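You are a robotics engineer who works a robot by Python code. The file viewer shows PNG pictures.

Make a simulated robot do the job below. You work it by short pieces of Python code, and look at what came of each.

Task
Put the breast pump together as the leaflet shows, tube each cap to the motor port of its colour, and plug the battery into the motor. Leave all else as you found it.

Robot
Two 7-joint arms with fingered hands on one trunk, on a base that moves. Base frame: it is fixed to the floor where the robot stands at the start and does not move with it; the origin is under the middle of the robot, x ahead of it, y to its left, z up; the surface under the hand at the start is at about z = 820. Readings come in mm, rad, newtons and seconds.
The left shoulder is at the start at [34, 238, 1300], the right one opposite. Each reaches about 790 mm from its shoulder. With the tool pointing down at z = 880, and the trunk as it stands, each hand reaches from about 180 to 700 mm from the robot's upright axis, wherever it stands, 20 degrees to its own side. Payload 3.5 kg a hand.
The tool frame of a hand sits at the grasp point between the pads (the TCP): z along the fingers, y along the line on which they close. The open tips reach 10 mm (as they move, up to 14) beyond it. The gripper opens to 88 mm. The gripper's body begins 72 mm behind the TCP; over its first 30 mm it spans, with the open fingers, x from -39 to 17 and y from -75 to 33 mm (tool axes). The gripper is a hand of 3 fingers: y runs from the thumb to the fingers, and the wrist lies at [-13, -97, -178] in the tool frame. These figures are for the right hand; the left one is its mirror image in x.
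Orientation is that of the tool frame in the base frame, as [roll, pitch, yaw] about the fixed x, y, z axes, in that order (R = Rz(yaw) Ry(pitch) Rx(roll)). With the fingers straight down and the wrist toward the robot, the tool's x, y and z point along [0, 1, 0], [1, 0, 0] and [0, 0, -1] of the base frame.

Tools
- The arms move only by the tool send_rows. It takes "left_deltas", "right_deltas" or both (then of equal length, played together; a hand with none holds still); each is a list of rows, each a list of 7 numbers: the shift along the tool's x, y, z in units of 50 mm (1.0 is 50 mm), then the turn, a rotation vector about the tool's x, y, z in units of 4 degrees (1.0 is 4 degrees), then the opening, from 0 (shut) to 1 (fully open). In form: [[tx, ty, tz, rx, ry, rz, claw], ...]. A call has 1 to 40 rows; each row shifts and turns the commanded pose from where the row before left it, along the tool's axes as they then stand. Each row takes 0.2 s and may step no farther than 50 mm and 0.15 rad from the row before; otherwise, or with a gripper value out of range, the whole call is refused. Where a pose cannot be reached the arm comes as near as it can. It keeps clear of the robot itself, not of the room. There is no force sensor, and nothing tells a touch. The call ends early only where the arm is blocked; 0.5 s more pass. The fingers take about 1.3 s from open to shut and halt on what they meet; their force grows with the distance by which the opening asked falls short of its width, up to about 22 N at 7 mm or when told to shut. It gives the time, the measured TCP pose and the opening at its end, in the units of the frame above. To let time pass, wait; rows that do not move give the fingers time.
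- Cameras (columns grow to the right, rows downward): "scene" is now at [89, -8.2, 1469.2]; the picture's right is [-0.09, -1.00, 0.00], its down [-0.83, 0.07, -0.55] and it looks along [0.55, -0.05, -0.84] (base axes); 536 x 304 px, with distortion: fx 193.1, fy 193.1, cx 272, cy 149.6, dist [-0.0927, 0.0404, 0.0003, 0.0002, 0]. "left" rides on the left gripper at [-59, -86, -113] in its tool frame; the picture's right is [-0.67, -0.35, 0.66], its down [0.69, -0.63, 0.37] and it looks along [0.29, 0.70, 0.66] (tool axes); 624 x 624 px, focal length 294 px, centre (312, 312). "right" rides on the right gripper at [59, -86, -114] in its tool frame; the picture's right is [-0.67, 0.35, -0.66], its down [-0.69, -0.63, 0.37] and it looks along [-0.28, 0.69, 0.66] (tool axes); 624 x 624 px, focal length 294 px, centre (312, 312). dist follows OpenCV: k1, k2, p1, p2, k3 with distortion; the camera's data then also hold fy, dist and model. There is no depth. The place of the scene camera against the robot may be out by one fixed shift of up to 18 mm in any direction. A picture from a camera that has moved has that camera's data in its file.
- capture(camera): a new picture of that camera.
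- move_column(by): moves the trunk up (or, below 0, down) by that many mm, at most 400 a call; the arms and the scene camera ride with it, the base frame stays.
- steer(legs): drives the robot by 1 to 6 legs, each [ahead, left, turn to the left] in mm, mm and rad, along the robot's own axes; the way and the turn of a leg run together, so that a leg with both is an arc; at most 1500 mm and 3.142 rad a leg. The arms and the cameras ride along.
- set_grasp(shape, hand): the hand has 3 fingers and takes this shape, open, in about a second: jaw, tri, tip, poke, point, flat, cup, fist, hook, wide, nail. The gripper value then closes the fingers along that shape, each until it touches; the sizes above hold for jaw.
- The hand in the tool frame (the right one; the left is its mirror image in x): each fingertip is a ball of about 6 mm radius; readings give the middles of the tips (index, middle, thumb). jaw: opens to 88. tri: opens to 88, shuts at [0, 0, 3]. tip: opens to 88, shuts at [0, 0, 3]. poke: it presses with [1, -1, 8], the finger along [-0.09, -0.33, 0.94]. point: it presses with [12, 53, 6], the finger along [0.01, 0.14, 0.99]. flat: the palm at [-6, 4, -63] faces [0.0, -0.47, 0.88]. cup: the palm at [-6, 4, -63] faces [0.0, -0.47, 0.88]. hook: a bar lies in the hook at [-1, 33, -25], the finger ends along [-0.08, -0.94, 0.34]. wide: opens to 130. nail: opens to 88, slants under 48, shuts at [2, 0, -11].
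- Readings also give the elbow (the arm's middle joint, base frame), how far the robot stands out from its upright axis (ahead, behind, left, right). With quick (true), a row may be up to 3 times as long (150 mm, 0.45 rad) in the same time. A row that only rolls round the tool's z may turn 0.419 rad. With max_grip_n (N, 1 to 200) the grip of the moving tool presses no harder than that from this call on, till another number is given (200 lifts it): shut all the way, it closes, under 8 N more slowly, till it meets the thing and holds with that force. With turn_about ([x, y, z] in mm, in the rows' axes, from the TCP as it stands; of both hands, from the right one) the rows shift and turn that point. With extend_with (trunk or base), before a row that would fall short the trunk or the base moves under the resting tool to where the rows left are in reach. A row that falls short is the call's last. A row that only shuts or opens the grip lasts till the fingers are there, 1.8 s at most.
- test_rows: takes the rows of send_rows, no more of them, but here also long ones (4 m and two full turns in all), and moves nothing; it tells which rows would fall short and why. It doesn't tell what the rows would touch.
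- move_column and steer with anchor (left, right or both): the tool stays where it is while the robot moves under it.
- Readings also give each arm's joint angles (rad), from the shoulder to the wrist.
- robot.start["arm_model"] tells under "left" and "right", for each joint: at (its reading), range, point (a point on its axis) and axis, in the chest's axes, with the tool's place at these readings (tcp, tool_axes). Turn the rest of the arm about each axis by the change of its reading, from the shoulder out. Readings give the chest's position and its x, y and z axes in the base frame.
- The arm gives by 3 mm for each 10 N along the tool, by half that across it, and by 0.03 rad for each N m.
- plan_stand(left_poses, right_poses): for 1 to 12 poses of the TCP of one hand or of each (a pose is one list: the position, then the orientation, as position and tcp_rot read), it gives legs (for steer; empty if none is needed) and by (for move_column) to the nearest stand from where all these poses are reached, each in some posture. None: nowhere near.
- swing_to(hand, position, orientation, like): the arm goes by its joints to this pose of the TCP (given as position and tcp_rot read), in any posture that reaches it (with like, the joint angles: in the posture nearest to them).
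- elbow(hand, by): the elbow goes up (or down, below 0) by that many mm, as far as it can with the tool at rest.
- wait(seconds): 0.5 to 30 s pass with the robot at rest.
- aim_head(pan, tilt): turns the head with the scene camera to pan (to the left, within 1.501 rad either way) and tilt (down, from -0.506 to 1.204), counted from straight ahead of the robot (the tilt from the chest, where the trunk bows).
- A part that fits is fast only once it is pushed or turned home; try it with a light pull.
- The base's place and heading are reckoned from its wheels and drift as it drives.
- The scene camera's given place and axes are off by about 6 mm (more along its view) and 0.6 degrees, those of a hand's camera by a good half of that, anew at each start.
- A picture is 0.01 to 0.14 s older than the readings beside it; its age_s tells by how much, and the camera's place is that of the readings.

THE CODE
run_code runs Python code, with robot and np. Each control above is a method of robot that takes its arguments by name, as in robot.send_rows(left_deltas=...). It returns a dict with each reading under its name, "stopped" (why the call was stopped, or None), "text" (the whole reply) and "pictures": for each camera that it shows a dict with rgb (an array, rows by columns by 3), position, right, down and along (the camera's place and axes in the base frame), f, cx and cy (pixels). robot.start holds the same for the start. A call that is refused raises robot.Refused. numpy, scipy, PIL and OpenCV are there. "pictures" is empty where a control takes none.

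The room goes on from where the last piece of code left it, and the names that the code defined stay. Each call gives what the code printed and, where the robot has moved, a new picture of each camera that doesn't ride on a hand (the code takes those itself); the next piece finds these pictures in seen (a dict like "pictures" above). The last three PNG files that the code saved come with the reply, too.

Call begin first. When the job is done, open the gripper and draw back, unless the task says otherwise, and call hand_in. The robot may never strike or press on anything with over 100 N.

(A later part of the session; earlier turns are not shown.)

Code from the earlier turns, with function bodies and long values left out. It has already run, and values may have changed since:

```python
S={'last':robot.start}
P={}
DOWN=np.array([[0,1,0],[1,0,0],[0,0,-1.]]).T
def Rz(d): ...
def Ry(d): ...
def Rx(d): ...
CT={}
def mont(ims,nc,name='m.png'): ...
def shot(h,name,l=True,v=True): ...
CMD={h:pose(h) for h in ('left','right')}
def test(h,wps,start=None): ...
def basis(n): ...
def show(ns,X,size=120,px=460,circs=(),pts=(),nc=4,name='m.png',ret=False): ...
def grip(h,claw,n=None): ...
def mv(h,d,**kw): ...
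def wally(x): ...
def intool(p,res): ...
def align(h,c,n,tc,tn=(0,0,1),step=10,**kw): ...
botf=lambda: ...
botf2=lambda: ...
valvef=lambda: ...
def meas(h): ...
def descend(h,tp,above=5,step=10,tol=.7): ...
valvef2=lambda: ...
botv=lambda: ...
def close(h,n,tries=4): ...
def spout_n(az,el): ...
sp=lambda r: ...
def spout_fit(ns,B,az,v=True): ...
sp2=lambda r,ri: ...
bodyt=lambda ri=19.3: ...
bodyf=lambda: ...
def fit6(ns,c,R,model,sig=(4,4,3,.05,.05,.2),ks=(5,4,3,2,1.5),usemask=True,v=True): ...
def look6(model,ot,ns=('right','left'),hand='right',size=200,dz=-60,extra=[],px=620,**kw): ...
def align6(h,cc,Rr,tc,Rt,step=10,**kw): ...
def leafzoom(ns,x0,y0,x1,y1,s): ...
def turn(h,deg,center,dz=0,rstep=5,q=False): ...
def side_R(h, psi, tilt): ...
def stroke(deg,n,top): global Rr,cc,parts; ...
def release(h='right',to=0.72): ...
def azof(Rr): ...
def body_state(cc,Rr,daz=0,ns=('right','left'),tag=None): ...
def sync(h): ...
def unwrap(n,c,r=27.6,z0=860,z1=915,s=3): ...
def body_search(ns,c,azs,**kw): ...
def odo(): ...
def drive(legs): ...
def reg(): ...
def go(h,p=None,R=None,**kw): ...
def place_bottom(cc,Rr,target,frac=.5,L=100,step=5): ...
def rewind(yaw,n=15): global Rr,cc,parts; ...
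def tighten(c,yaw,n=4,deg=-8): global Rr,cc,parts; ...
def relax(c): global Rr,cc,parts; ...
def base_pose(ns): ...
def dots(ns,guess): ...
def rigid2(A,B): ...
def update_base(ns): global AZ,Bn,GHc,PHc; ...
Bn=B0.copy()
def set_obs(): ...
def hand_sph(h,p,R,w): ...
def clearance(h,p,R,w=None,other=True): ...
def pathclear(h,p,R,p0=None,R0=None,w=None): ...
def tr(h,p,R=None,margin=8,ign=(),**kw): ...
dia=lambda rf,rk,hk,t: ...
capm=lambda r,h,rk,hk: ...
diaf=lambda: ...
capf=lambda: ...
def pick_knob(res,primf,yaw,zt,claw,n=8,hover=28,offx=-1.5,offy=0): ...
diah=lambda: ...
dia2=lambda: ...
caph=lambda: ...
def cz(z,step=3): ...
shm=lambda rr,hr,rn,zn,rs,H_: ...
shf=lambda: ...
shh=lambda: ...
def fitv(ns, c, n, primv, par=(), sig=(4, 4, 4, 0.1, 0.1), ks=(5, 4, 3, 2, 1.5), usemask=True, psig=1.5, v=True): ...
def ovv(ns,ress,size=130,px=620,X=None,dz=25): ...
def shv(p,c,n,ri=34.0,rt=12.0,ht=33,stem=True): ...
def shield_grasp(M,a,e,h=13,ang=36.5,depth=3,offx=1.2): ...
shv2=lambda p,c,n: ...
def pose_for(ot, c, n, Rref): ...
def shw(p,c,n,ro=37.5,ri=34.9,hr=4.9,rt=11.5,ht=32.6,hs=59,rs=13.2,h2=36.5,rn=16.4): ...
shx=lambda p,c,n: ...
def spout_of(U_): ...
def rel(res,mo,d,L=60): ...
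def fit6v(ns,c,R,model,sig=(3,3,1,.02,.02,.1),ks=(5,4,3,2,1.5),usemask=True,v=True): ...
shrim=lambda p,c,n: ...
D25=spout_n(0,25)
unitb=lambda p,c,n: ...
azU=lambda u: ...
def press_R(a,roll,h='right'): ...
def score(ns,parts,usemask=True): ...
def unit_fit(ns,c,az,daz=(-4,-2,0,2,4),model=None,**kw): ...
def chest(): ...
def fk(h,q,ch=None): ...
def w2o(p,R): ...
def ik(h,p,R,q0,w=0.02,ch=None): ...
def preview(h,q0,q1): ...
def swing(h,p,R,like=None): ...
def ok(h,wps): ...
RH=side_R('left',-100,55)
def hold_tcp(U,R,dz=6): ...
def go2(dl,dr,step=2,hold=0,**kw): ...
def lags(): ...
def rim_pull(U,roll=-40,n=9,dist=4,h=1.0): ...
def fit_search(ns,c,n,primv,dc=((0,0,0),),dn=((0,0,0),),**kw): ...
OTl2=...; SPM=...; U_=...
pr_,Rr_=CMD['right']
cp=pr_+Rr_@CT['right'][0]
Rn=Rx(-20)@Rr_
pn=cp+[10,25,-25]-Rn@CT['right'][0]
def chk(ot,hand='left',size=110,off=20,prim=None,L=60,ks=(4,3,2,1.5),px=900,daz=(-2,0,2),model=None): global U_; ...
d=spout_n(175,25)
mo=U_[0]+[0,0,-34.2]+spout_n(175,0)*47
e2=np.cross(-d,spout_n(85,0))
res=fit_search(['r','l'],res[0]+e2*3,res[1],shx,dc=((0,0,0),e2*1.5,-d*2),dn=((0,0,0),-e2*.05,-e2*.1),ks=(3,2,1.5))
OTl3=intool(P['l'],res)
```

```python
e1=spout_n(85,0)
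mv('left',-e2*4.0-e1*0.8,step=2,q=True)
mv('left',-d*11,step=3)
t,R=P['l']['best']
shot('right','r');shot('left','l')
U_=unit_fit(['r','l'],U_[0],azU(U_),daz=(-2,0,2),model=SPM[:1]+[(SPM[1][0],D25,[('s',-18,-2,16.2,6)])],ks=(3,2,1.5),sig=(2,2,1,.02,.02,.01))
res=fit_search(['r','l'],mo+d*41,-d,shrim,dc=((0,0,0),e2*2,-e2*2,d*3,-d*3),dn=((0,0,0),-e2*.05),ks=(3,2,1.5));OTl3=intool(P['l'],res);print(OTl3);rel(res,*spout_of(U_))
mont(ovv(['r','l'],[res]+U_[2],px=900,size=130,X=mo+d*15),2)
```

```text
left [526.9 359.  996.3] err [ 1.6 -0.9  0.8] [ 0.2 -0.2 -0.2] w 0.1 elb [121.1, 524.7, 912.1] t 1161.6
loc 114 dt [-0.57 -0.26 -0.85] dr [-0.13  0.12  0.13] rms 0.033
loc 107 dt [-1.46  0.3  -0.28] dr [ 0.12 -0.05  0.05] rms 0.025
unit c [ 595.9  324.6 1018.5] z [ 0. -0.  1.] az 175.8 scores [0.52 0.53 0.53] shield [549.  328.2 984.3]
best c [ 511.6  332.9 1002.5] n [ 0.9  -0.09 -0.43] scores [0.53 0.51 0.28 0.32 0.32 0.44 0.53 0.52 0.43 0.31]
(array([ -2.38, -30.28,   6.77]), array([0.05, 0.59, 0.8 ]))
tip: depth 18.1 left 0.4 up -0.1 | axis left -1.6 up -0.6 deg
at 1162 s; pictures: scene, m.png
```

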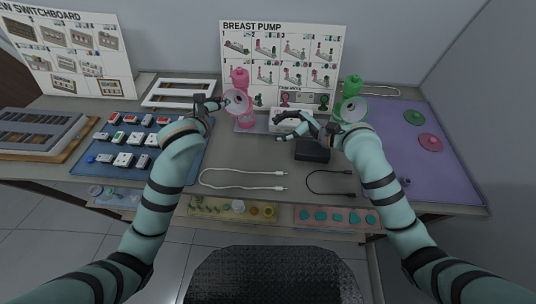

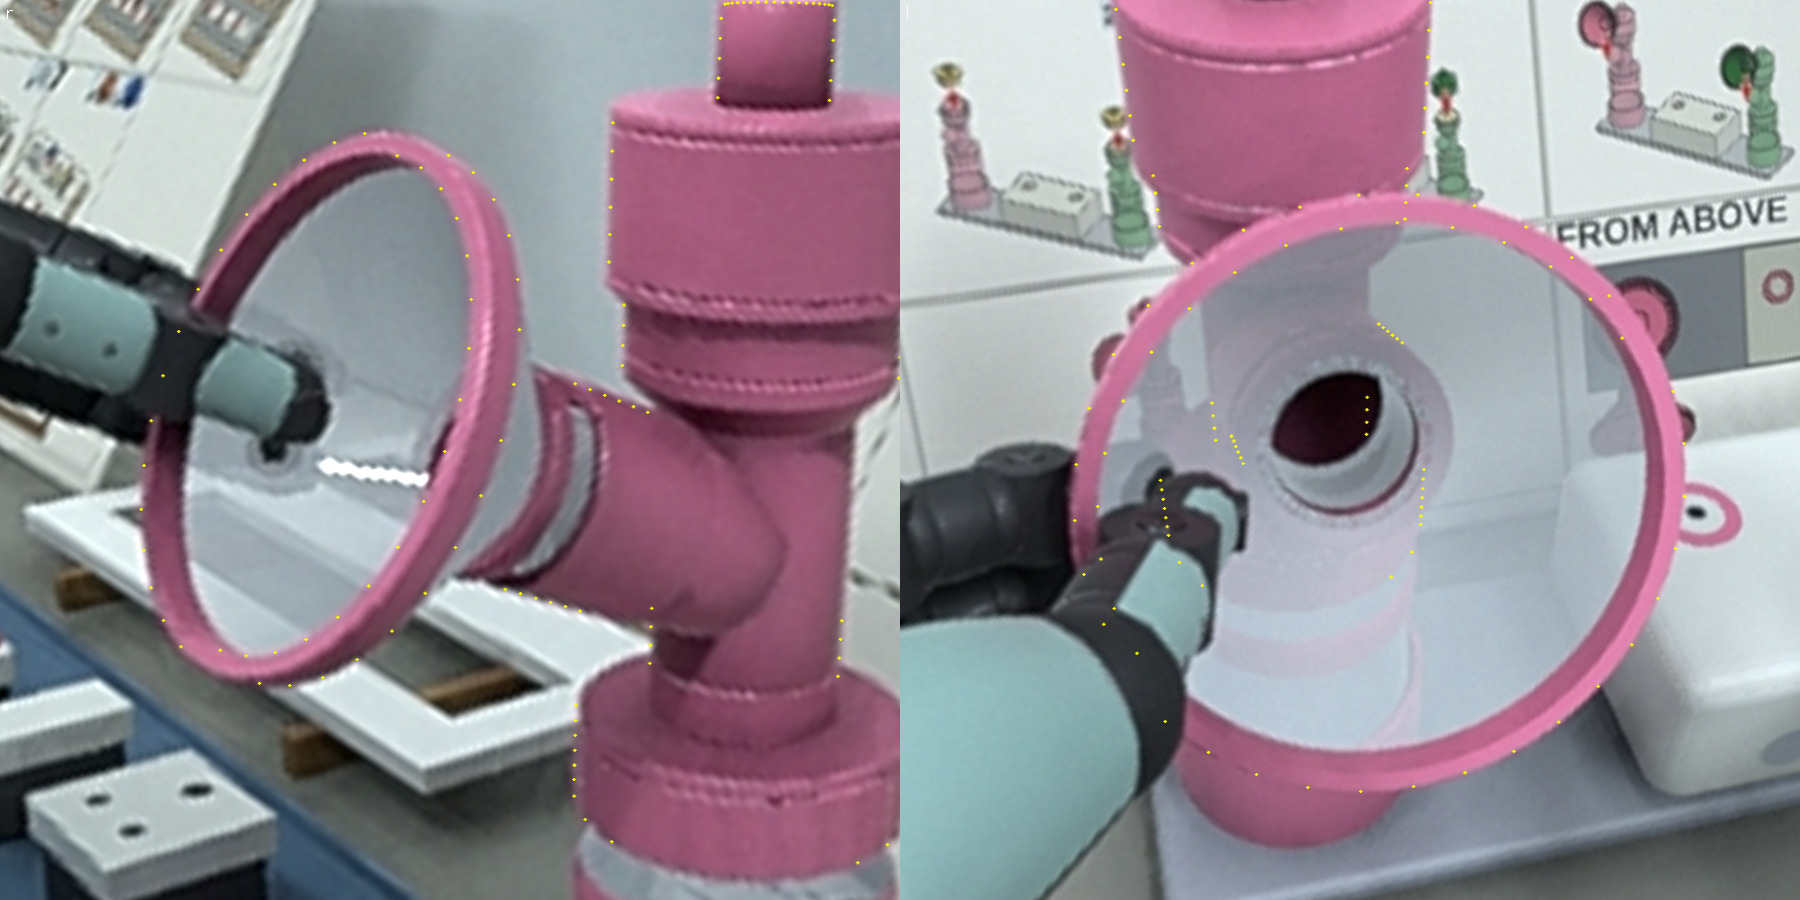

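```python
mv('left',-d*6.5,step=2)
shot('right','r0')
grip('left',0.3)
mv('left',-CMD['left'][1][:,2]*25,step=8,q=True)
mv('left',d*30+[0,10,0],step=15)
shot('right','r');shot('left','l')
UP=unit_fit(['r','l'],U_[0],175.5,daz=(-4,-2,0,2,4))
res=fitv(['r','l'],UP[2][2][0],UP[2][2][1],shrim,ks=(3,2,1.5));rel(res,*spout_of(UP))
mont(ovv(['r0','r','l'],UP[2],px=620,size=150,X=mo+d*5),3)
S['shieldp']=True;set_obs()
```

```text
left [530.9 359.4 993.6] err [-0.3 -0.   0.9] [ 0.2 -0.3 -0.2] w 0.1 elb [122.2, 528.0, 912.9] t 1162.7
loc 116 dt [-0.42 -0.19 -0.11] dr [-0.06  0.1   0.11] rms 0.032
grip left 26.8 [[-4.4, 19.8, 3.5], [8.7, 19.0, 3.3], [-0.2, -20.3, 1.7]] None
left [ 487.4  389.1 1013.1] err [0.3 0.6 0.1] [ 0.4 -0.1 -0.2] w 26.9 elb [93.1, 545.6, 912.3] t 1167.0
loc 116 dt [-0.48 -0.21 -0.18] dr [-0.05  0.1   0.11] rms 0.033
loc 112 dt [-0.78  0.07 -1.9 ] dr [ 0.05 -0.05  0.03] rms 0.033
unit c [ 596.9  325.5 1018.5] z [0.01 0.01 1.  ] az 174.1 scores [0.55 0.55 0.54 0.43 0.43] shield [ 517.2  333.5 1000. ]
fitv c [ 517.2  333.4 1000. ] n [ 0.91 -0.1  -0.41] par [] med 0.24 119
tip: depth 23.7 left -0.4 up 1.0 | axis left -0.4 up 0.9 deg
at 1167 s; pictures: scene, m.png
```

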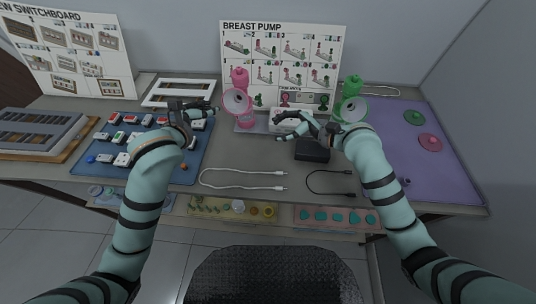

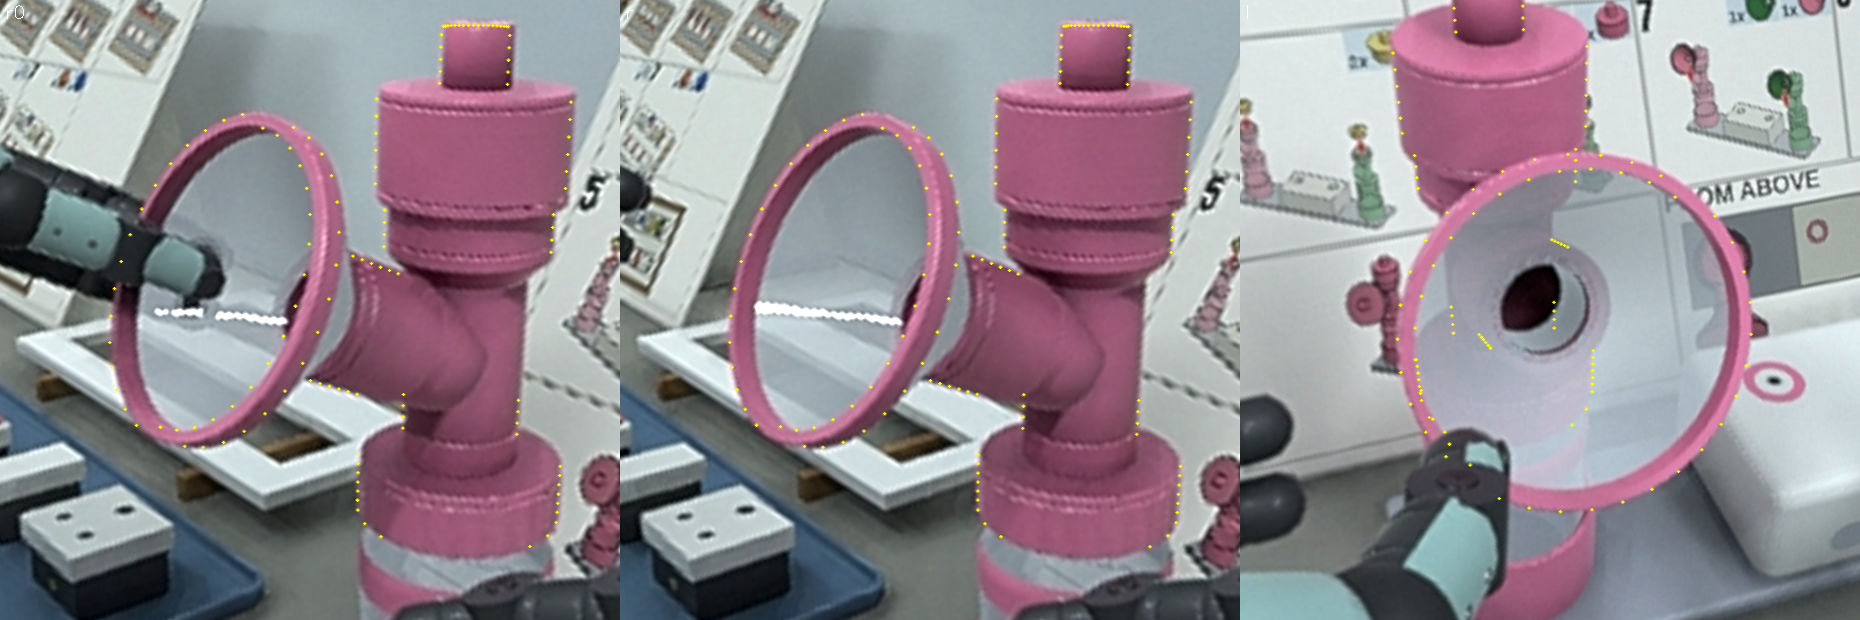

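```python
pH=hold_tcp(UP,RH)
w1=(np.array([470,450,1080.]),CMD['left'][1]);w2=(pH-RH[:,2]*90,RH)
print(pathclear('left',*w1))
if ok('left',[w1,w2,(pH,RH)]):
    tr('left',*w1,claw=0.74,q=True);tr('left',*w2);print(S['last']['left_joint angles'])
Ms,a_=UP[2][2][0],UP[2][2][1]
for roll in (-120,-90,-60,-30):
    Rp_=press_R(a_,roll);print(roll,end=' ');test('right',[(np.array([420,230,1010.]),CMD['right'][1]),(Ms-a_*60,Rp_),(Ms+a_*32,Rp_)])
```

```text
{'g': 308, 'p': 26, 'table': 170, 'wall': 782, 'leaf': 229, 'back': 358, 'other': 138}
5 rows: every row is in reach
left [ 608.2  377.5 1101. ] err [ 2.2  0.7 -0.5] [-0.  -0.1 -0.4] w 65.1 elb [298.4, 599.3, 1092.1] t 1170.9
[1.021, 0.665, -0.246, 1.447, 1.662, -1.616, 1.051]
-120 6 rows: every row is in reach
-90 6 rows: every row is in reach
-60 6 rows: every row is in reach
-30 6 rows: right hand would fall short: row 5, 6 (row 5: the arm would meet the robot's body; short by 21.0 mm and 0.279 rad; the last pose is in reach with the trunk moved by -50.0 mm; with extend_with the robot looks for a place from which the rows are in reach)
at 1171 s; pictures: scene
```

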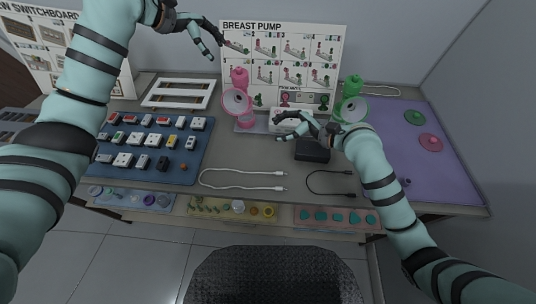

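```python
def hold_cap(U,n=18,name='m.png'):
    pH=hold_tcp(U,RH)
    go('left',pH-RH[:,2]*28,RH,step=20,q=True)
    shot('left','l');e=(P['l']['best'][0]+meas('left'))/2-CMD['left'][0];print('e',np.round(e,1))
    go('left',pH-e,RH,step=8,q=True)
    shot('right','r0');print(np.round(meas('left')-pH,1))
    close('left',n)
    shot('right','r');shot('left','l',l=False)
    U2=unit_fit(['r','l'],U[0],azU(U),daz=(-4,-2,0,2,4))
    mont(ovv(['r0','r','l'],U2[2],px=620,size=180,X=U[0]+[-25,0,0]),3,name)
    return U2
U2=hold_cap(UP)
```

```text
loc 119 dt [-0.56  0.63  0.25] dr [ 0.07 -0.05 -0.04] rms 0.033
e [ 1.1 -0.5  0.3]
loc 114 dt [ 0.55  0.63 -0.4 ] dr [-0.05  0.11  0.1 ] rms 0.035
[-0.4  0.8 -0.6]
grip left 40.8 [[-4.8, 28.2, 3.3], [10.3, 27.8, 3.2], [0.0, -27.6, 3.3]] None
closed left 40.7 [[-4.8, 28.2, 3.3], [9.4, 27.9, 3.0], [0.0, -27.6, 3.3]]
loc 114 dt [ 0.5   0.62 -0.38] dr [-0.05  0.11  0.1 ] rms 0.034
unit c [ 596.   324.6 1019.1] z [-0. -0.  1.] az 174.8 scores [0.34 0.38 0.44 0.44 0.31] shield [ 516.3  331.9 1000.2]
at 1176 s; pictures: scene, m.png
```

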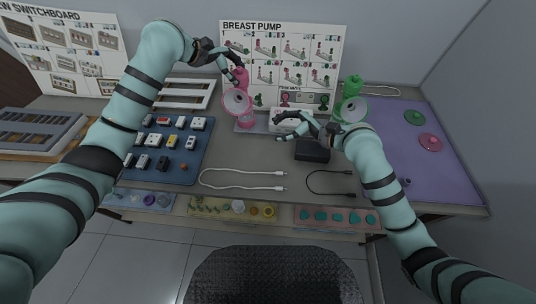

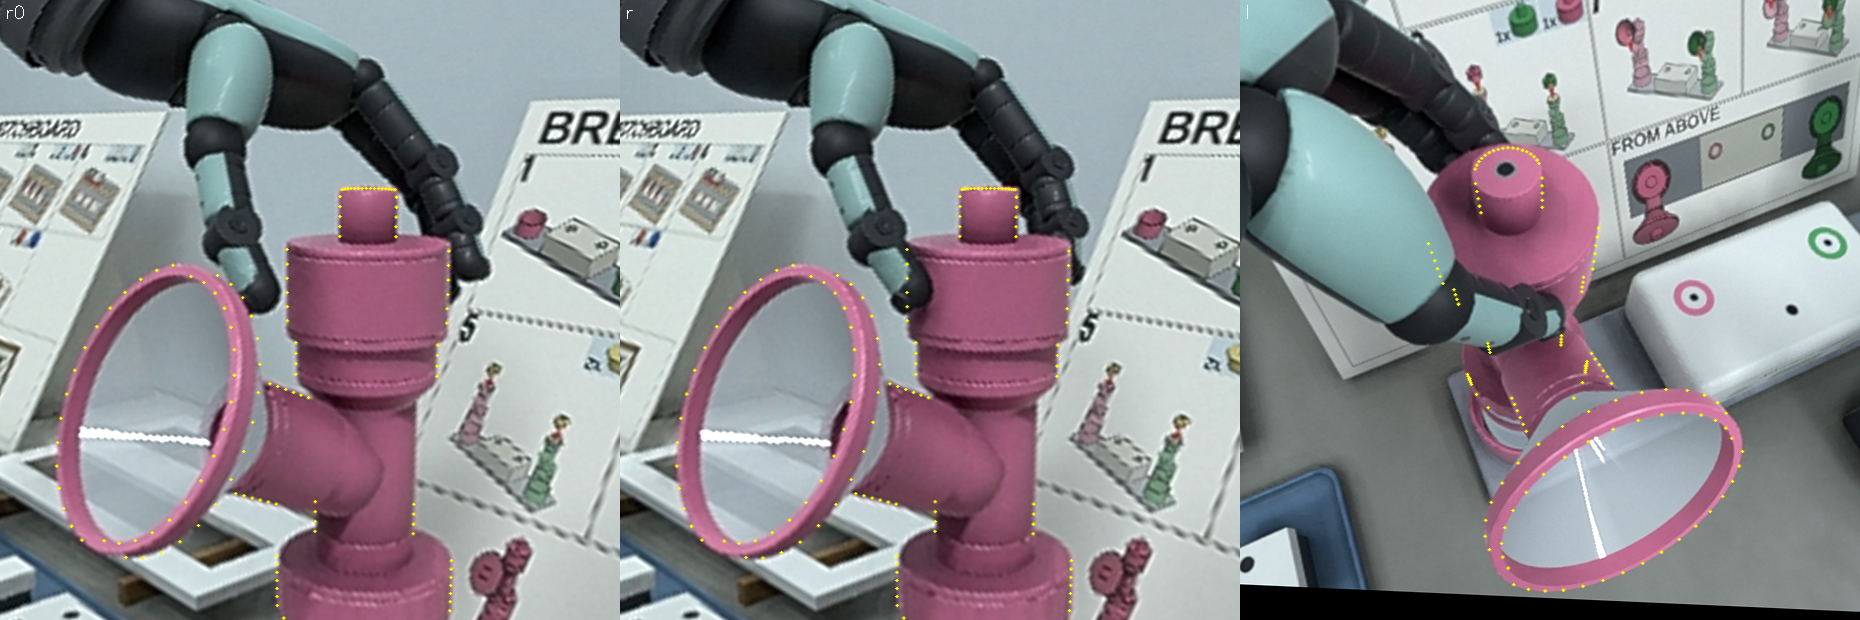

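```python
Ms,a_=U2[2][2][0],U2[2][2][1]
Rp_=press_R(a_,-75);pp0=Ms-Rp_@np.array([-2,0.5,0])
wps=[(np.array([420,230,1010.]),CMD['right'][1]),(pp0-a_*60,Rp_),(pp0+a_*34,Rp_)]
if ok('right',wps):
    tr('right',*wps[0],claw=0.12,q=True)
    tr('right',*wps[1],claw=0.12)
    go('right',pp0-a_*10,step=20,q=True)
    shot('right','r');t,R=P['r']['best'];e=(t+meas('right'))/2-CMD['right'][0];print('e',e)
    go('right',pp0+a_*13-e,step=10)
    shot('right','r');shot('left','l',l=False);print(S['last']['right_fingertips'],S['last']['right_joint angles'])
    U3=unit_fit(['r','l'],U2[0],azU(U2),daz=(-2,0,2))
    t,R=P['r']['best'];print('shield in tool',R.T@(U3[2][2][0]-t),R.T@U3[2][2][1])
    mont(ovv(['r','l'],U3[2],px=800,size=170,X=Ms),2)
```

```text
6 rows: every row is in reach
right [ 461.8  340.7 1025.4] err [-0.6  2.  -0.2] [ 0.  -0.1  0.3] w 10.3 elb [220.9, 92.4, 969.7] t 1179.8
loc 47 dt [-1.    0.57 -0.74] dr [ 0.19  0.08 -0.03] rms 0.035
e [0.54 2.91 0.46]
right [528.9 330.4 995.1] err [1.2 0.4 0.8] [-0.1 -0.1  0.3] w 10.2 elb [265.1, 80.6, 1015.0] t 1182.6
loc 46 dt [-0.99  1.23  0.33] dr [ 0.18  0.01 -0.04] rms 0.038
[[4.7, 11.0, 3.5], [-9.0, 10.0, 2.9], [-0.4, -13.1, 2.6]] [0.993, -0.075, -1.248, 1.258, -0.232, -2.093, 2.529]
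unit c [ 596.6  324.9 1021.6] z [-0.02 -0.    1.  ] az 175.9 scores [0.16 0.23 0.22] shield [ 517.3  330.6 1000.8]
shield in tool [ -1.79   1.99 -12.3 ] [0.02 0.02 1.  ]
at 1183 s; pictures: scene, m.png
```

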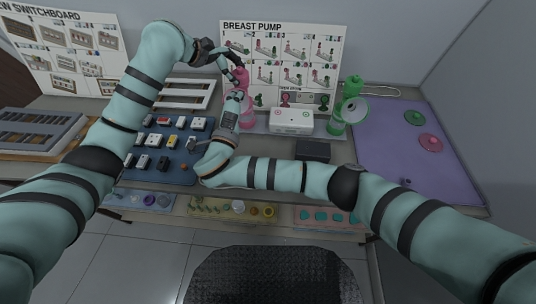

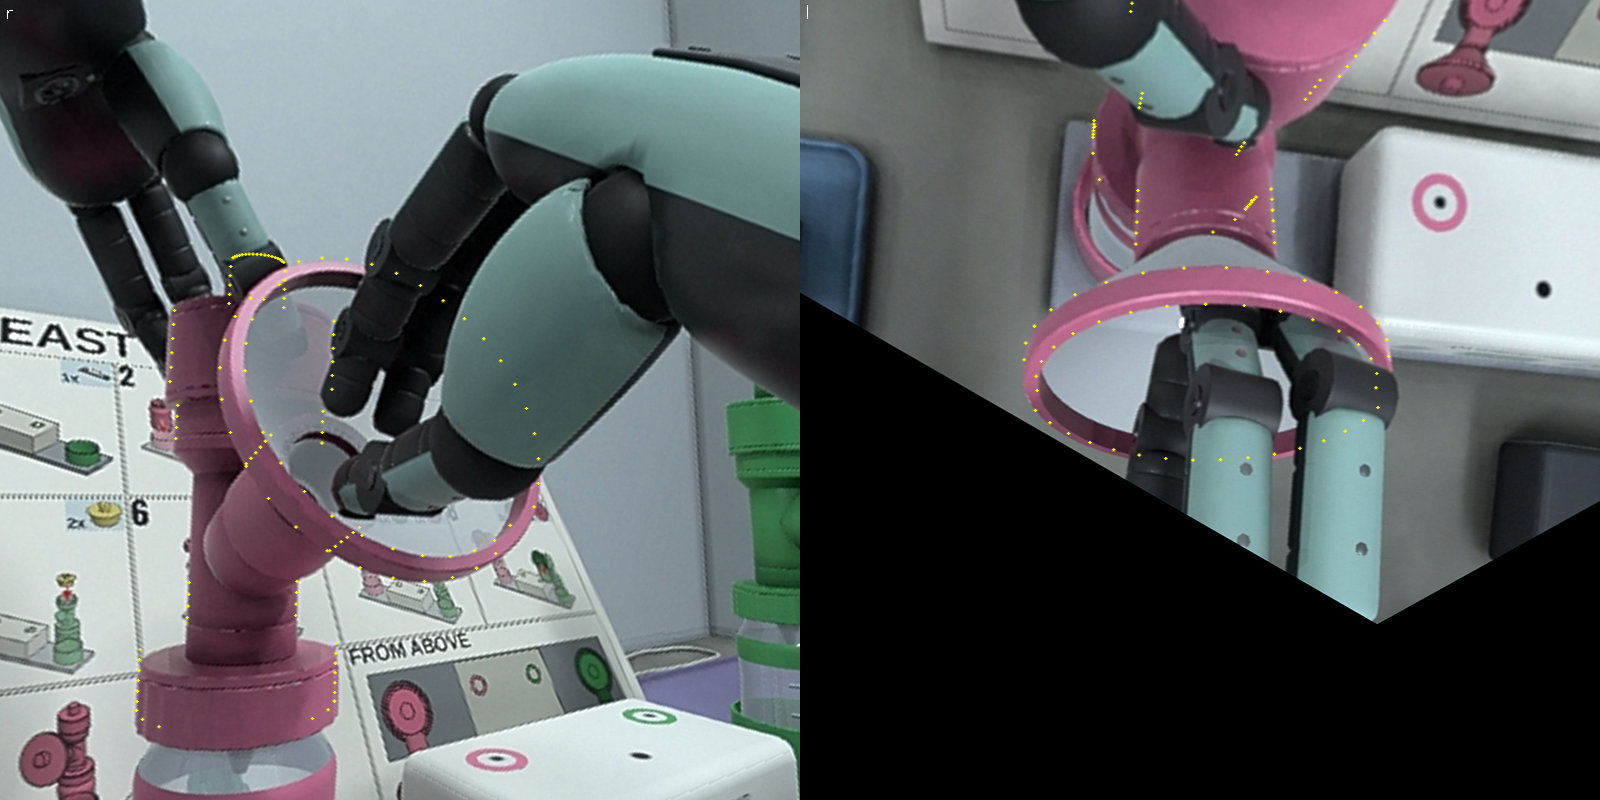

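```python
def press_home(a_,free,target=9.0,nmax=9,down=2.5):
    ah=np.array([a_[0],a_[1],0]);ah/=np.linalg.norm(ah)
    l0,r0=lags();m0=meas('right');cl0=CMD['left'][0].copy();cr0=CMD['right'][0].copy()
    go2([0,0,-down],a_*free,step=3)
    lag=0
    for i in range(nmax):
        go2(-ah*0.55*(lag>2),a_*min(2,max(1,target-lag+.5)));l,r=lags();lag=float(-(r-r0)@a_)
        print('adv',round(float((meas('right')-m0)@a_),1),'lagR',round(lag,1),np.round(r-r0,1),'L',np.round(l-l0,1),S['last']['left_width'],S['last']['right_width'])
        if lag>=target: break
    go2([0,0,0],[0,0,0],hold=3)
    shot('left','l3',l=False);shot('right','r3',l=False)
    go2(cl0-CMD['left'][0]+[0,0,-1.5],-a_*(lag+3),step=3)
press_home(a_,4.5)
mv('right',-a_*35,step=12)
shot('right','r');shot('left','l')
U4=unit_fit(['r','l'],U2[0],azU(U2),daz=(-2,0,2))
mont(ovv(['r','l','l3'],U4[2],px=620,size=260,X=Ms+[40,0,-50]),3)
print(dots(['l'],Bn)-Bn)
```

```text
adv 4.1 lagR 2.4 [-1.7  1.2  1.9] L [-0.4 -0.1  3.8] 40.4 10.6
adv 4.8 lagR 3.7 [-3.5  0.4  1.2] L [ 0.2 -0.1  3.8] 40.5 10.5
adv 6.0 lagR 4.5 [-3.7  2.1  2.4] L [0.1 0.8 3.1] 40.7 10.7
adv 6.6 lagR 5.9 [-5.2  1.9  2.5] L [0.8 1.  3.2] 41.1 11.0
adv 7.6 lagR 6.9 [-5.6  2.9  3.7] L [0.4 1.9 3.8] 42.1 11.2
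adv 7.9 lagR 8.6 [-7.   3.3  4.8] L [1.2 1.8 3.7] 42.1 10.5
adv 7.8 lagR 9.7 [-8.3  2.1  4.7] L [1.4 1.9 3.5] 42.3 10.8
right [ 502.3  332.8 1008. ] err [1.8 0.3 1. ] [-0.1 -0.1  0.3] w 9.6 elb [283.8, 76.1, 1027.5] t 1192.2
loc 50 dt [-1.47 -0.38  0.45] dr [0.04 0.01 0.01] rms 0.049
loc 121 dt [-0.23  0.78  0.12] dr [-0.11 -0.04  0.04] rms 0.033
unit c [ 596.   326.3 1018.2] z [ 0.01 -0.01  1.  ] az 179.0 scores [0.22 0.22 0.31] shield [515.9 327.9 999.8]
[[ 0.18 -0.07 -0.01]
 [ 0.08 -0.01  0.02]
 [ 0.12 -0.04 -0.01]]
at 1192 s; pictures: scene, m.png
```

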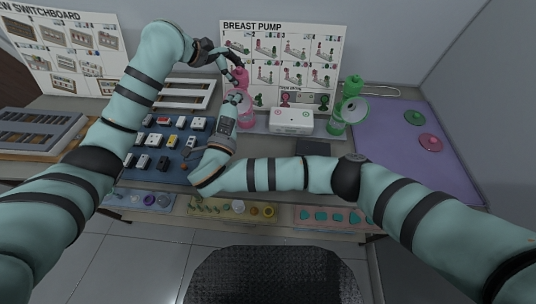

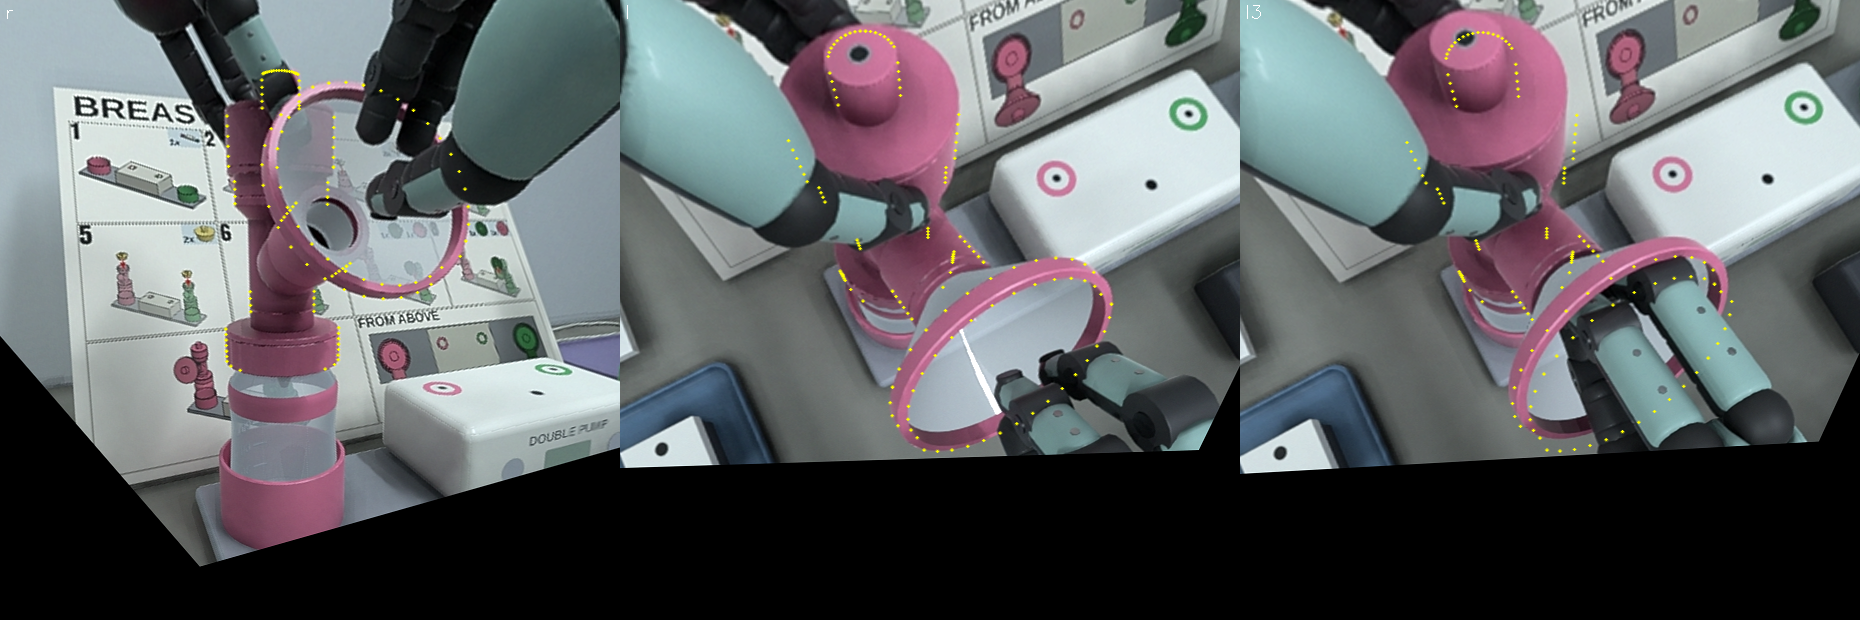

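```python
Ms,a_=U4[2][2][0],U4[2][2][1];Rq=press_R(a_,-58)
if ok('right',[(Ms-a_*25,Rq),(Ms+a_*2,Rq)]):
    rim_pull(U4,roll=-58,h=0.5)
```

```text
2 rows: every row is in reach
grip right 84.7 [[4.9, 49.8, 2.1], [-8.7, 49.9, 3.5], [0.2, -50.8, 0.4]] None
grip right 75.9 [[4.6, 41.0, 3.8], [-8.7, 41.1, 3.1], [0.7, -44.1, 4.1]] None
closed right 75.9 [[4.6, 41.0, 3.8], [-8.7, 41.1, 3.1], [0.7, -44.1, 4.1]]
moved -0.6 lag 1.4 L [ 0.7  0.5 -1. ] 75.9
moved -2.2 lag 1.8 L [ 0.7  0.6 -1. ] 75.9
grip right 86.8 [[4.9, 45.9, 3.2], [-10.0, 49.7, 3.2], [-0.1, -50.3, -0.2]] None
at 1202 s; pictures: scene, m.png
```

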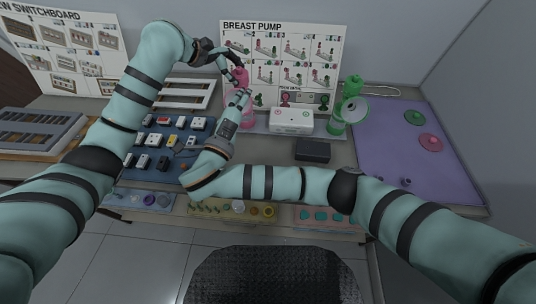

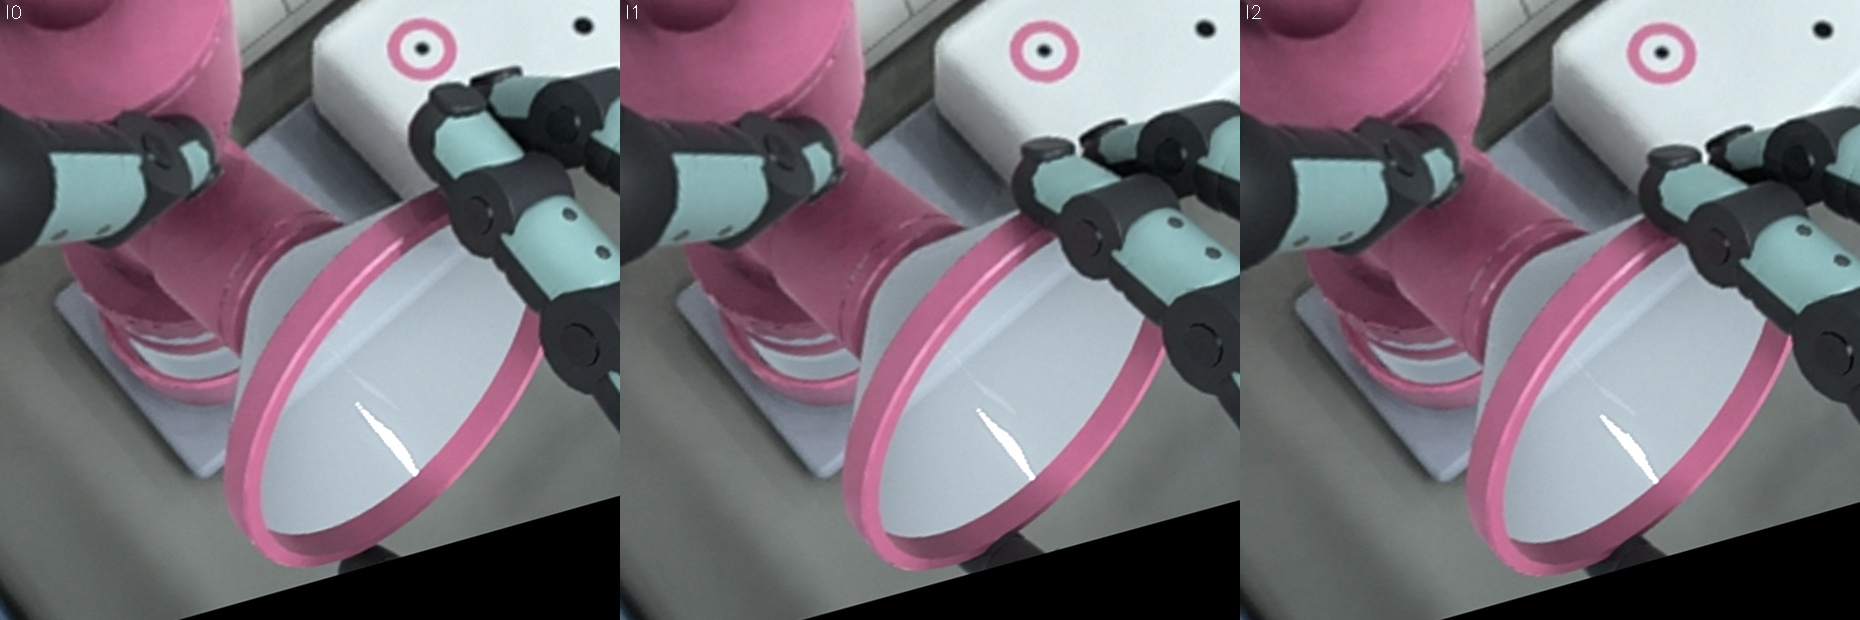

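```python
wps=[(np.array([420,200,1030.]),press_R(spout_n(10,-45),-75)),(np.array([400,-20,1030.]),Rz(0)@DOWN),(np.array([450,-220,980.]),Rz(-15)@DOWN)]
if ok('right',wps):
    for w in wps: tr('right',*w,claw=0.5,q=True,margin=15)
    print(S['last']['right_joint angles'],S['last']['right_elbow'])
    shot('right','a4')
    cov=lambda ro,ht,rk,hk:[('c',0,ro,'front'),('c',ht,ro,'back'),('c',hk,rk,'all'),('c',ht,rk,'front')]
    mont(show(['a2','a3','a4'],[520,-338,828],size=110,px=620,ret=True)+show(['a1','a2','a4'],[643,-332,828],size=110,px=620,ret=True),3)
```

```text
6 rows: right hand would fall short: row 3, 4, 5, 6 (row 3: joint 4 at its end (1 is at the shoulder); short by 46.0 mm and 0.175 rad; another posture of the arm reaches the last pose; with extend_with the robot looks for a place from which the rows are in reach)
at 1202 s; pictures: scene
```

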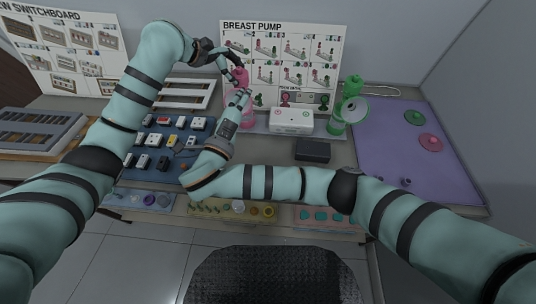

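```python
shot('right','r');shot('left','l')
U5=unit_fit(['r','l'],U4[0],azU(U4),daz=(-4,-2,0,2))
turn('left',175.3-azU(U5),U5[0])
def let_go():
    mv('left',[0,0,1.5],q=True)
    grip('left',0.6);grip('left',0.74)
    z=CMD['left'][1][:,2];mv('left',-z*30,step=8,q=True);mv('left',-z*50,step=20,q=True)
let_go()
shot('right','r');shot('left','l')
UP=unit_fit(['r','l'],U5[0],175.3,daz=(-4,-2,0,2,4))
mont(ovv(['r','l'],UP[2],px=600,size=260,X=UP[0]+[-40,0,-50]),2)
w1=(np.array([430,200,1020.]),press_R(spout_n(10,-35),-75))
for w2 in [(np.array([420,-10,1000.]),press_R(spout_n(10,-35),-60)),(np.array([420,-10,960.]),Rz(45)@DOWN)]:
    ok('right',[w1,w2,(np.array([470,-200,950.]),Rz(0)@DOWN)])
```

```text
loc 51 dt [-1.92  1.51 -0.09] dr [ 0.11 -0.03  0.01] rms 0.044
loc 121 dt [0.54 0.57 0.19] dr [-0.01 -0.13  0.  ] rms 0.03
unit c [ 595.5  326.7 1018.7] z [ 0. -0.  1.] az 179.1 scores [0.27 0.28 0.38 0.26] shield [515.5 328.  999.8]
left [ 597.5  328.8 1026.5] err [1.6 2.3 0.5] [-0.1 -0.1  0.2] w 39.7 elb [284.3, 573.5, 1051.4] j [1.51, -1.484, 0.955]
grip left 53.1 [[-4.5, 32.8, 3.6], [9.0, 32.5, 2.6], [1.1, -34.3, 2.5]] None
grip left 64.1 [[-5.5, 38.2, 3.1], [8.7, 37.7, 2.4], [0.1, -38.7, 1.9]] None
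loc 58 dt [-1.91  1.57 -0.15] dr [ 0.11 -0.05  0.01] rms 0.038
loc 117 dt [ 0.   -0.28 -1.31] dr [ 0.02 -0.01 -0.  ] rms 0.033
unit c [ 596.2  326.1 1018.9] z [-0. -0.  1.] az 175.3 scores [0.33 0.36 0.43 0.43 0.34] shield [516.5 332.7 999.9]
5 rows: every row is in reach
6 rows: every row is in reach
at 1209 s; pictures: scene, m.png
```

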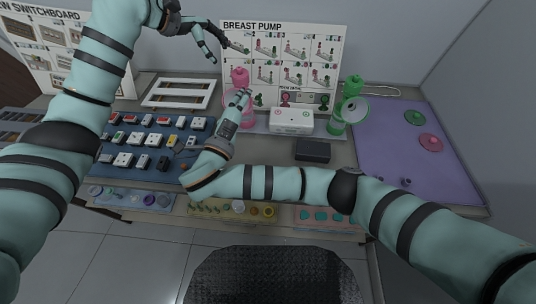

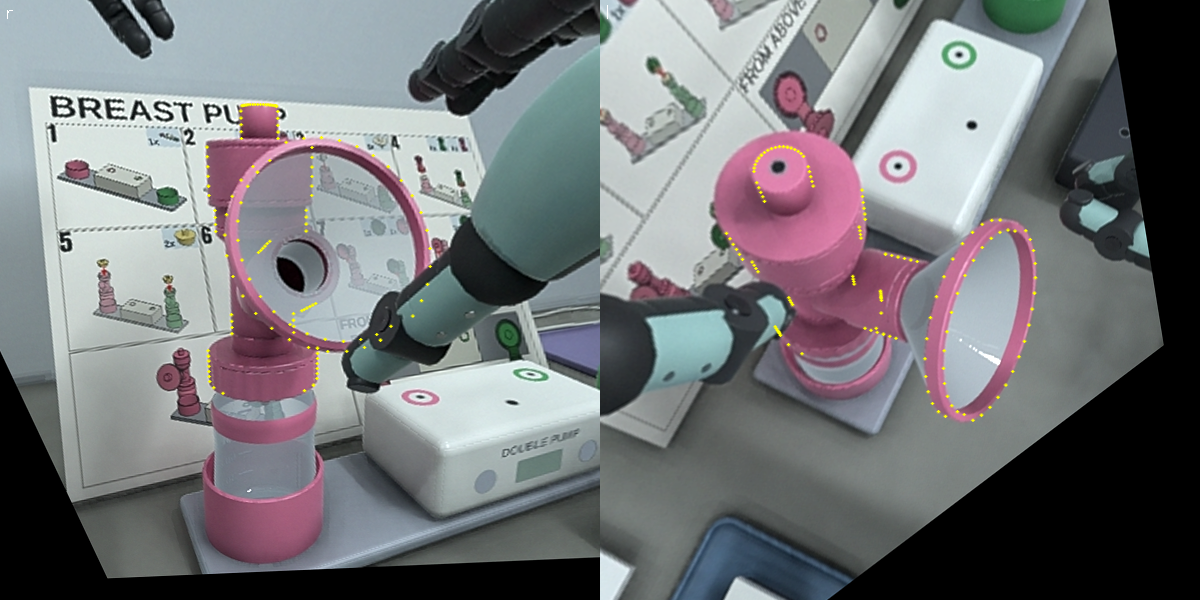

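```python
RW=press_R(spout_n(5,-35),-70)
route=[(np.array([430,200,1020.]),RW),(np.array([415,-10,1000.]),RW),(np.array([440,-130,960.]),Rz(0)@Ry(-30)@DOWN),(np.array([490,-250,920.]),Rz(-10)@DOWN)]
if ok('right',route):
    for w in route: tr('right',*w,claw=0.5,margin=15);print(S['last']['right_joint angles'])
    shot('right','a4')
    mont(show(['a2','a3','a4'],[520,-338,828],size=110,px=620,ret=True)+show(['a1','a2','a4'],[643,-332,828],size=110,px=620,ret=True),3)
```

```text
6 rows: every row is in reach
right [ 430.2  203.7 1018.3] err [ 0.2  3.7 -1.7] [0.1 0.1 0.3] w 44.1 elb [257.5, -75.0, 987.4] t 1211.1
[0.791, 0.407, -1.278, 2.197, 0.021, -2.346, 2.449]
right [416.7  -8.6 997.3] err [ 1.7  1.4 -2.7] [0.1 0.1 0.3] w 44.1 elb [155.5, -276.8, 1105.7] t 1213.4
[0.572, 1.246, -1.257, 2.494, -0.208, -1.876, 2.663]
elbow near wall [127.1, -306.6, 1203.4]
elbow [90.5, -309.2, 1163.6] None
right [ 444.  -129.3  960.5] err [4.  0.7 0.5] [ 0.1 -0.1  0.6] w 44.3 elb [87.5, -311.3, 1217.7] t 1216.7
[0.305, 1.686, -0.805, 2.306, -0.054, -0.894, 2.15]
elbow near wall [114.3, -306.4, 1231.8]
elbow [139.2, -289.1, 1275.2] None
right [ 492.9 -250.8  918.7] err [ 2.9 -0.8 -1.3] [0.  0.1 0.4] w 44.3 elb [177.2, -273.9, 1286.8] t 1220.2
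[1.688, 1.571, -2.244, 1.707, 1.084, -0.386, 1.272]
loc: few 0
at 1220 s; pictures: scene, m.png
```

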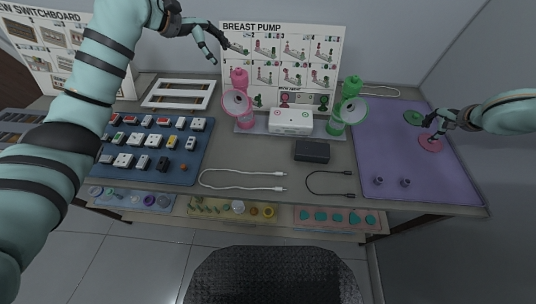

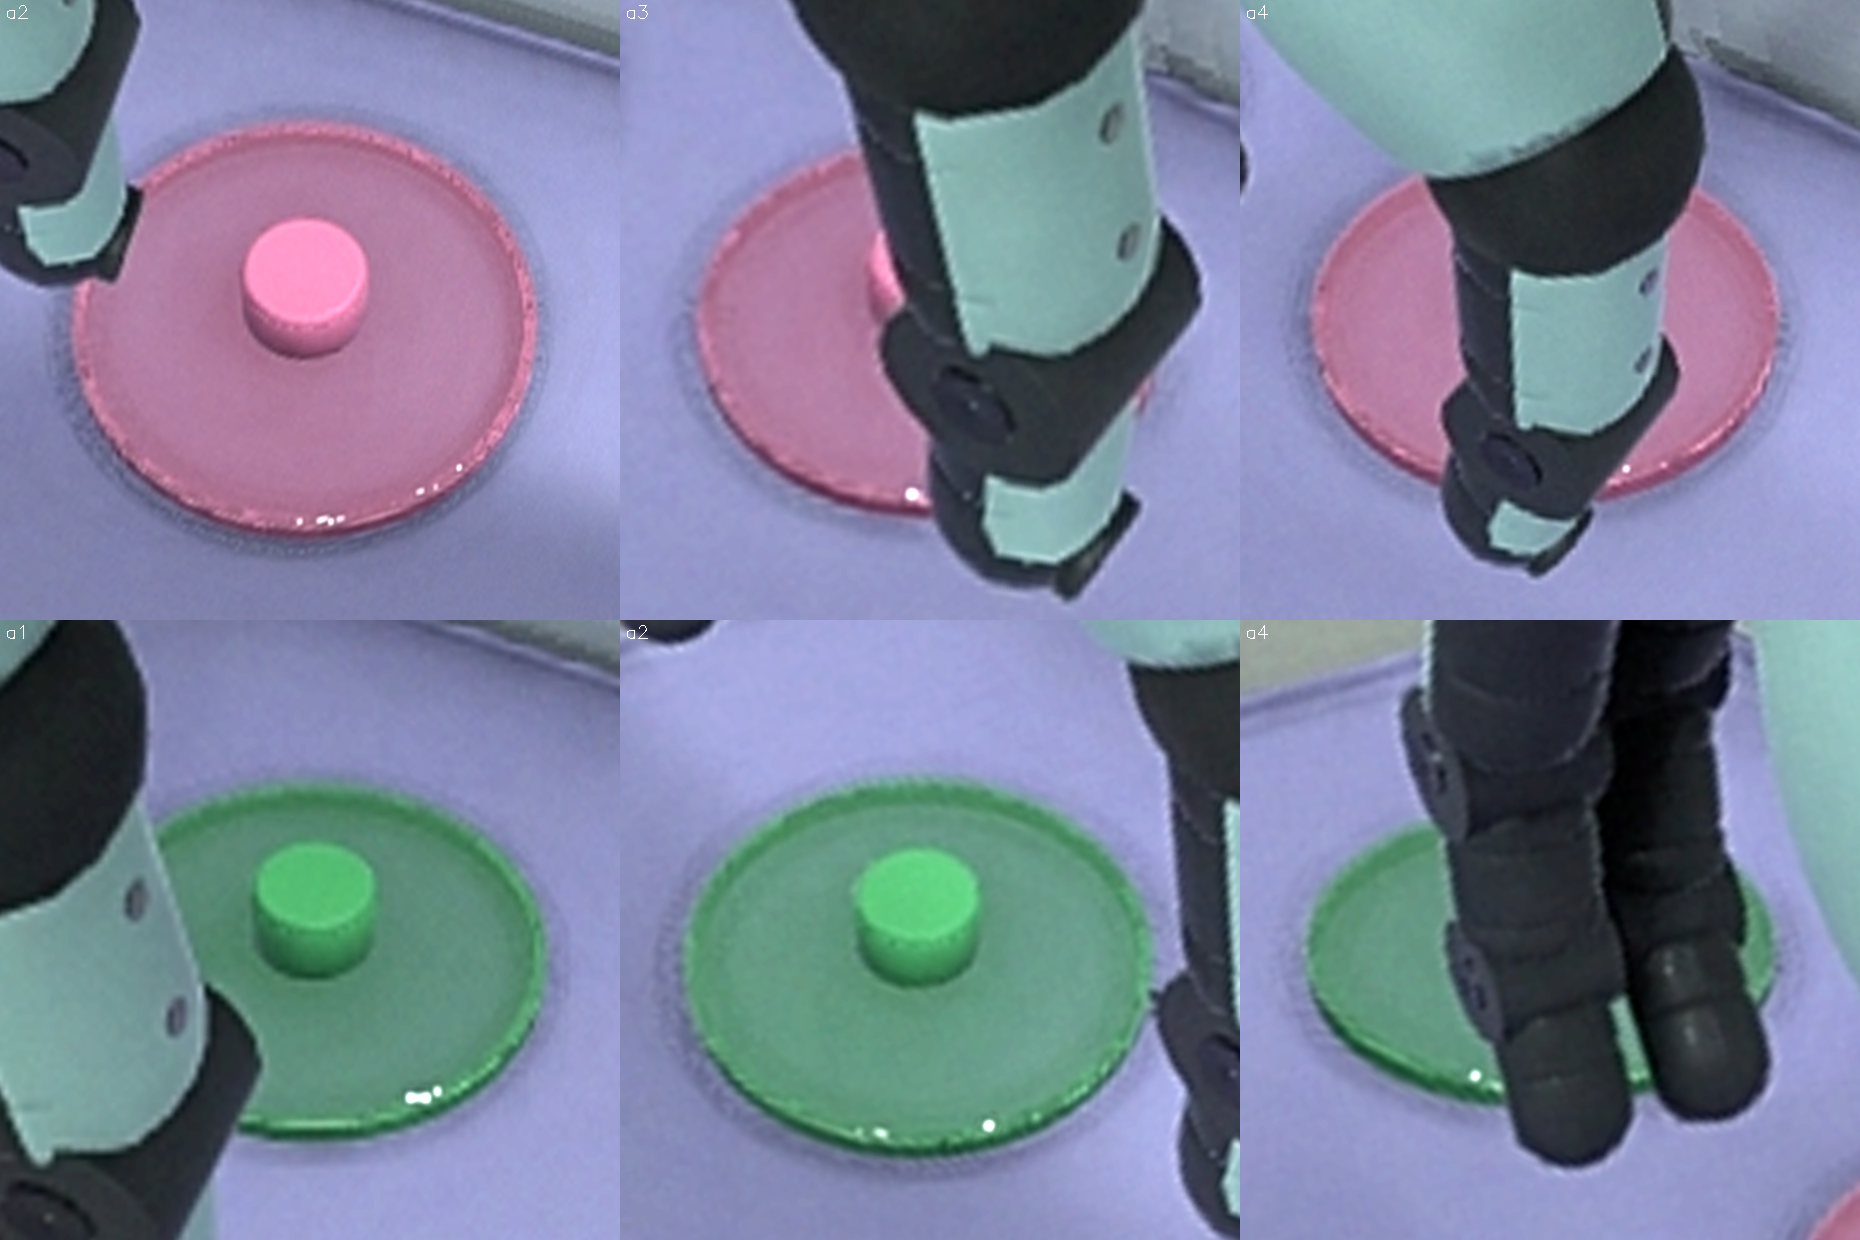

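```python
def covw(p,c,n,ro=41,ht=5,rk=10.5,hk=16):
    d=p['position']-c;h=d@n
    if h>hk: return [('c',0,ro,[(-85,85)]),('c',ht,ro,[(95,265)]),('c',hk,rk,[(95,265)]),('c',ht,rk,[(-80,80)]),('s',ht+1,hk-1,rk,3)]
    elif h>0: return [('c',0,ro,[(-85,85)]),('c',ht,ro,[(-85,85)]),('s',ht+1,hk-1,rk,3)]
    return [('c',ht,ro,[(-85,85)]),('c',0,ro,[(95,265)]),('c',0,ro,[(-75,75)])]
CP=fitv(['a2','a3','a4'],[520,-338,823.6],[0,0,1],covw,par=(41,5,10.5,16),sig=(4,4,.3,1e-4,1e-4),ks=(4,3,2,1.5))
CG=fitv(['a1','a2','a3','a4'],[643,-332,823.6],[0,0,1],covw,par=(41,5,10.5,16),sig=(4,4,.3,1e-4,1e-4),ks=(4,3,2,1.5))
mont(ovv(['a2'],CP,size=100,dz=5)+ovv(['a1','a2'],CG,size=100,dz=5),3)
```

```text
fitv c [ 521.1 -339.2  823.6] n [ 0. -0.  1.] par [41.42  2.32 10.45 15.54] med 0.18 93
fitv c [ 639.5 -327.1  825. ] n [ 0. -0.  1.] par [40.13  5.49  9.6  20.34] med 0.24 182
at 1220 s; pictures: m.png
```

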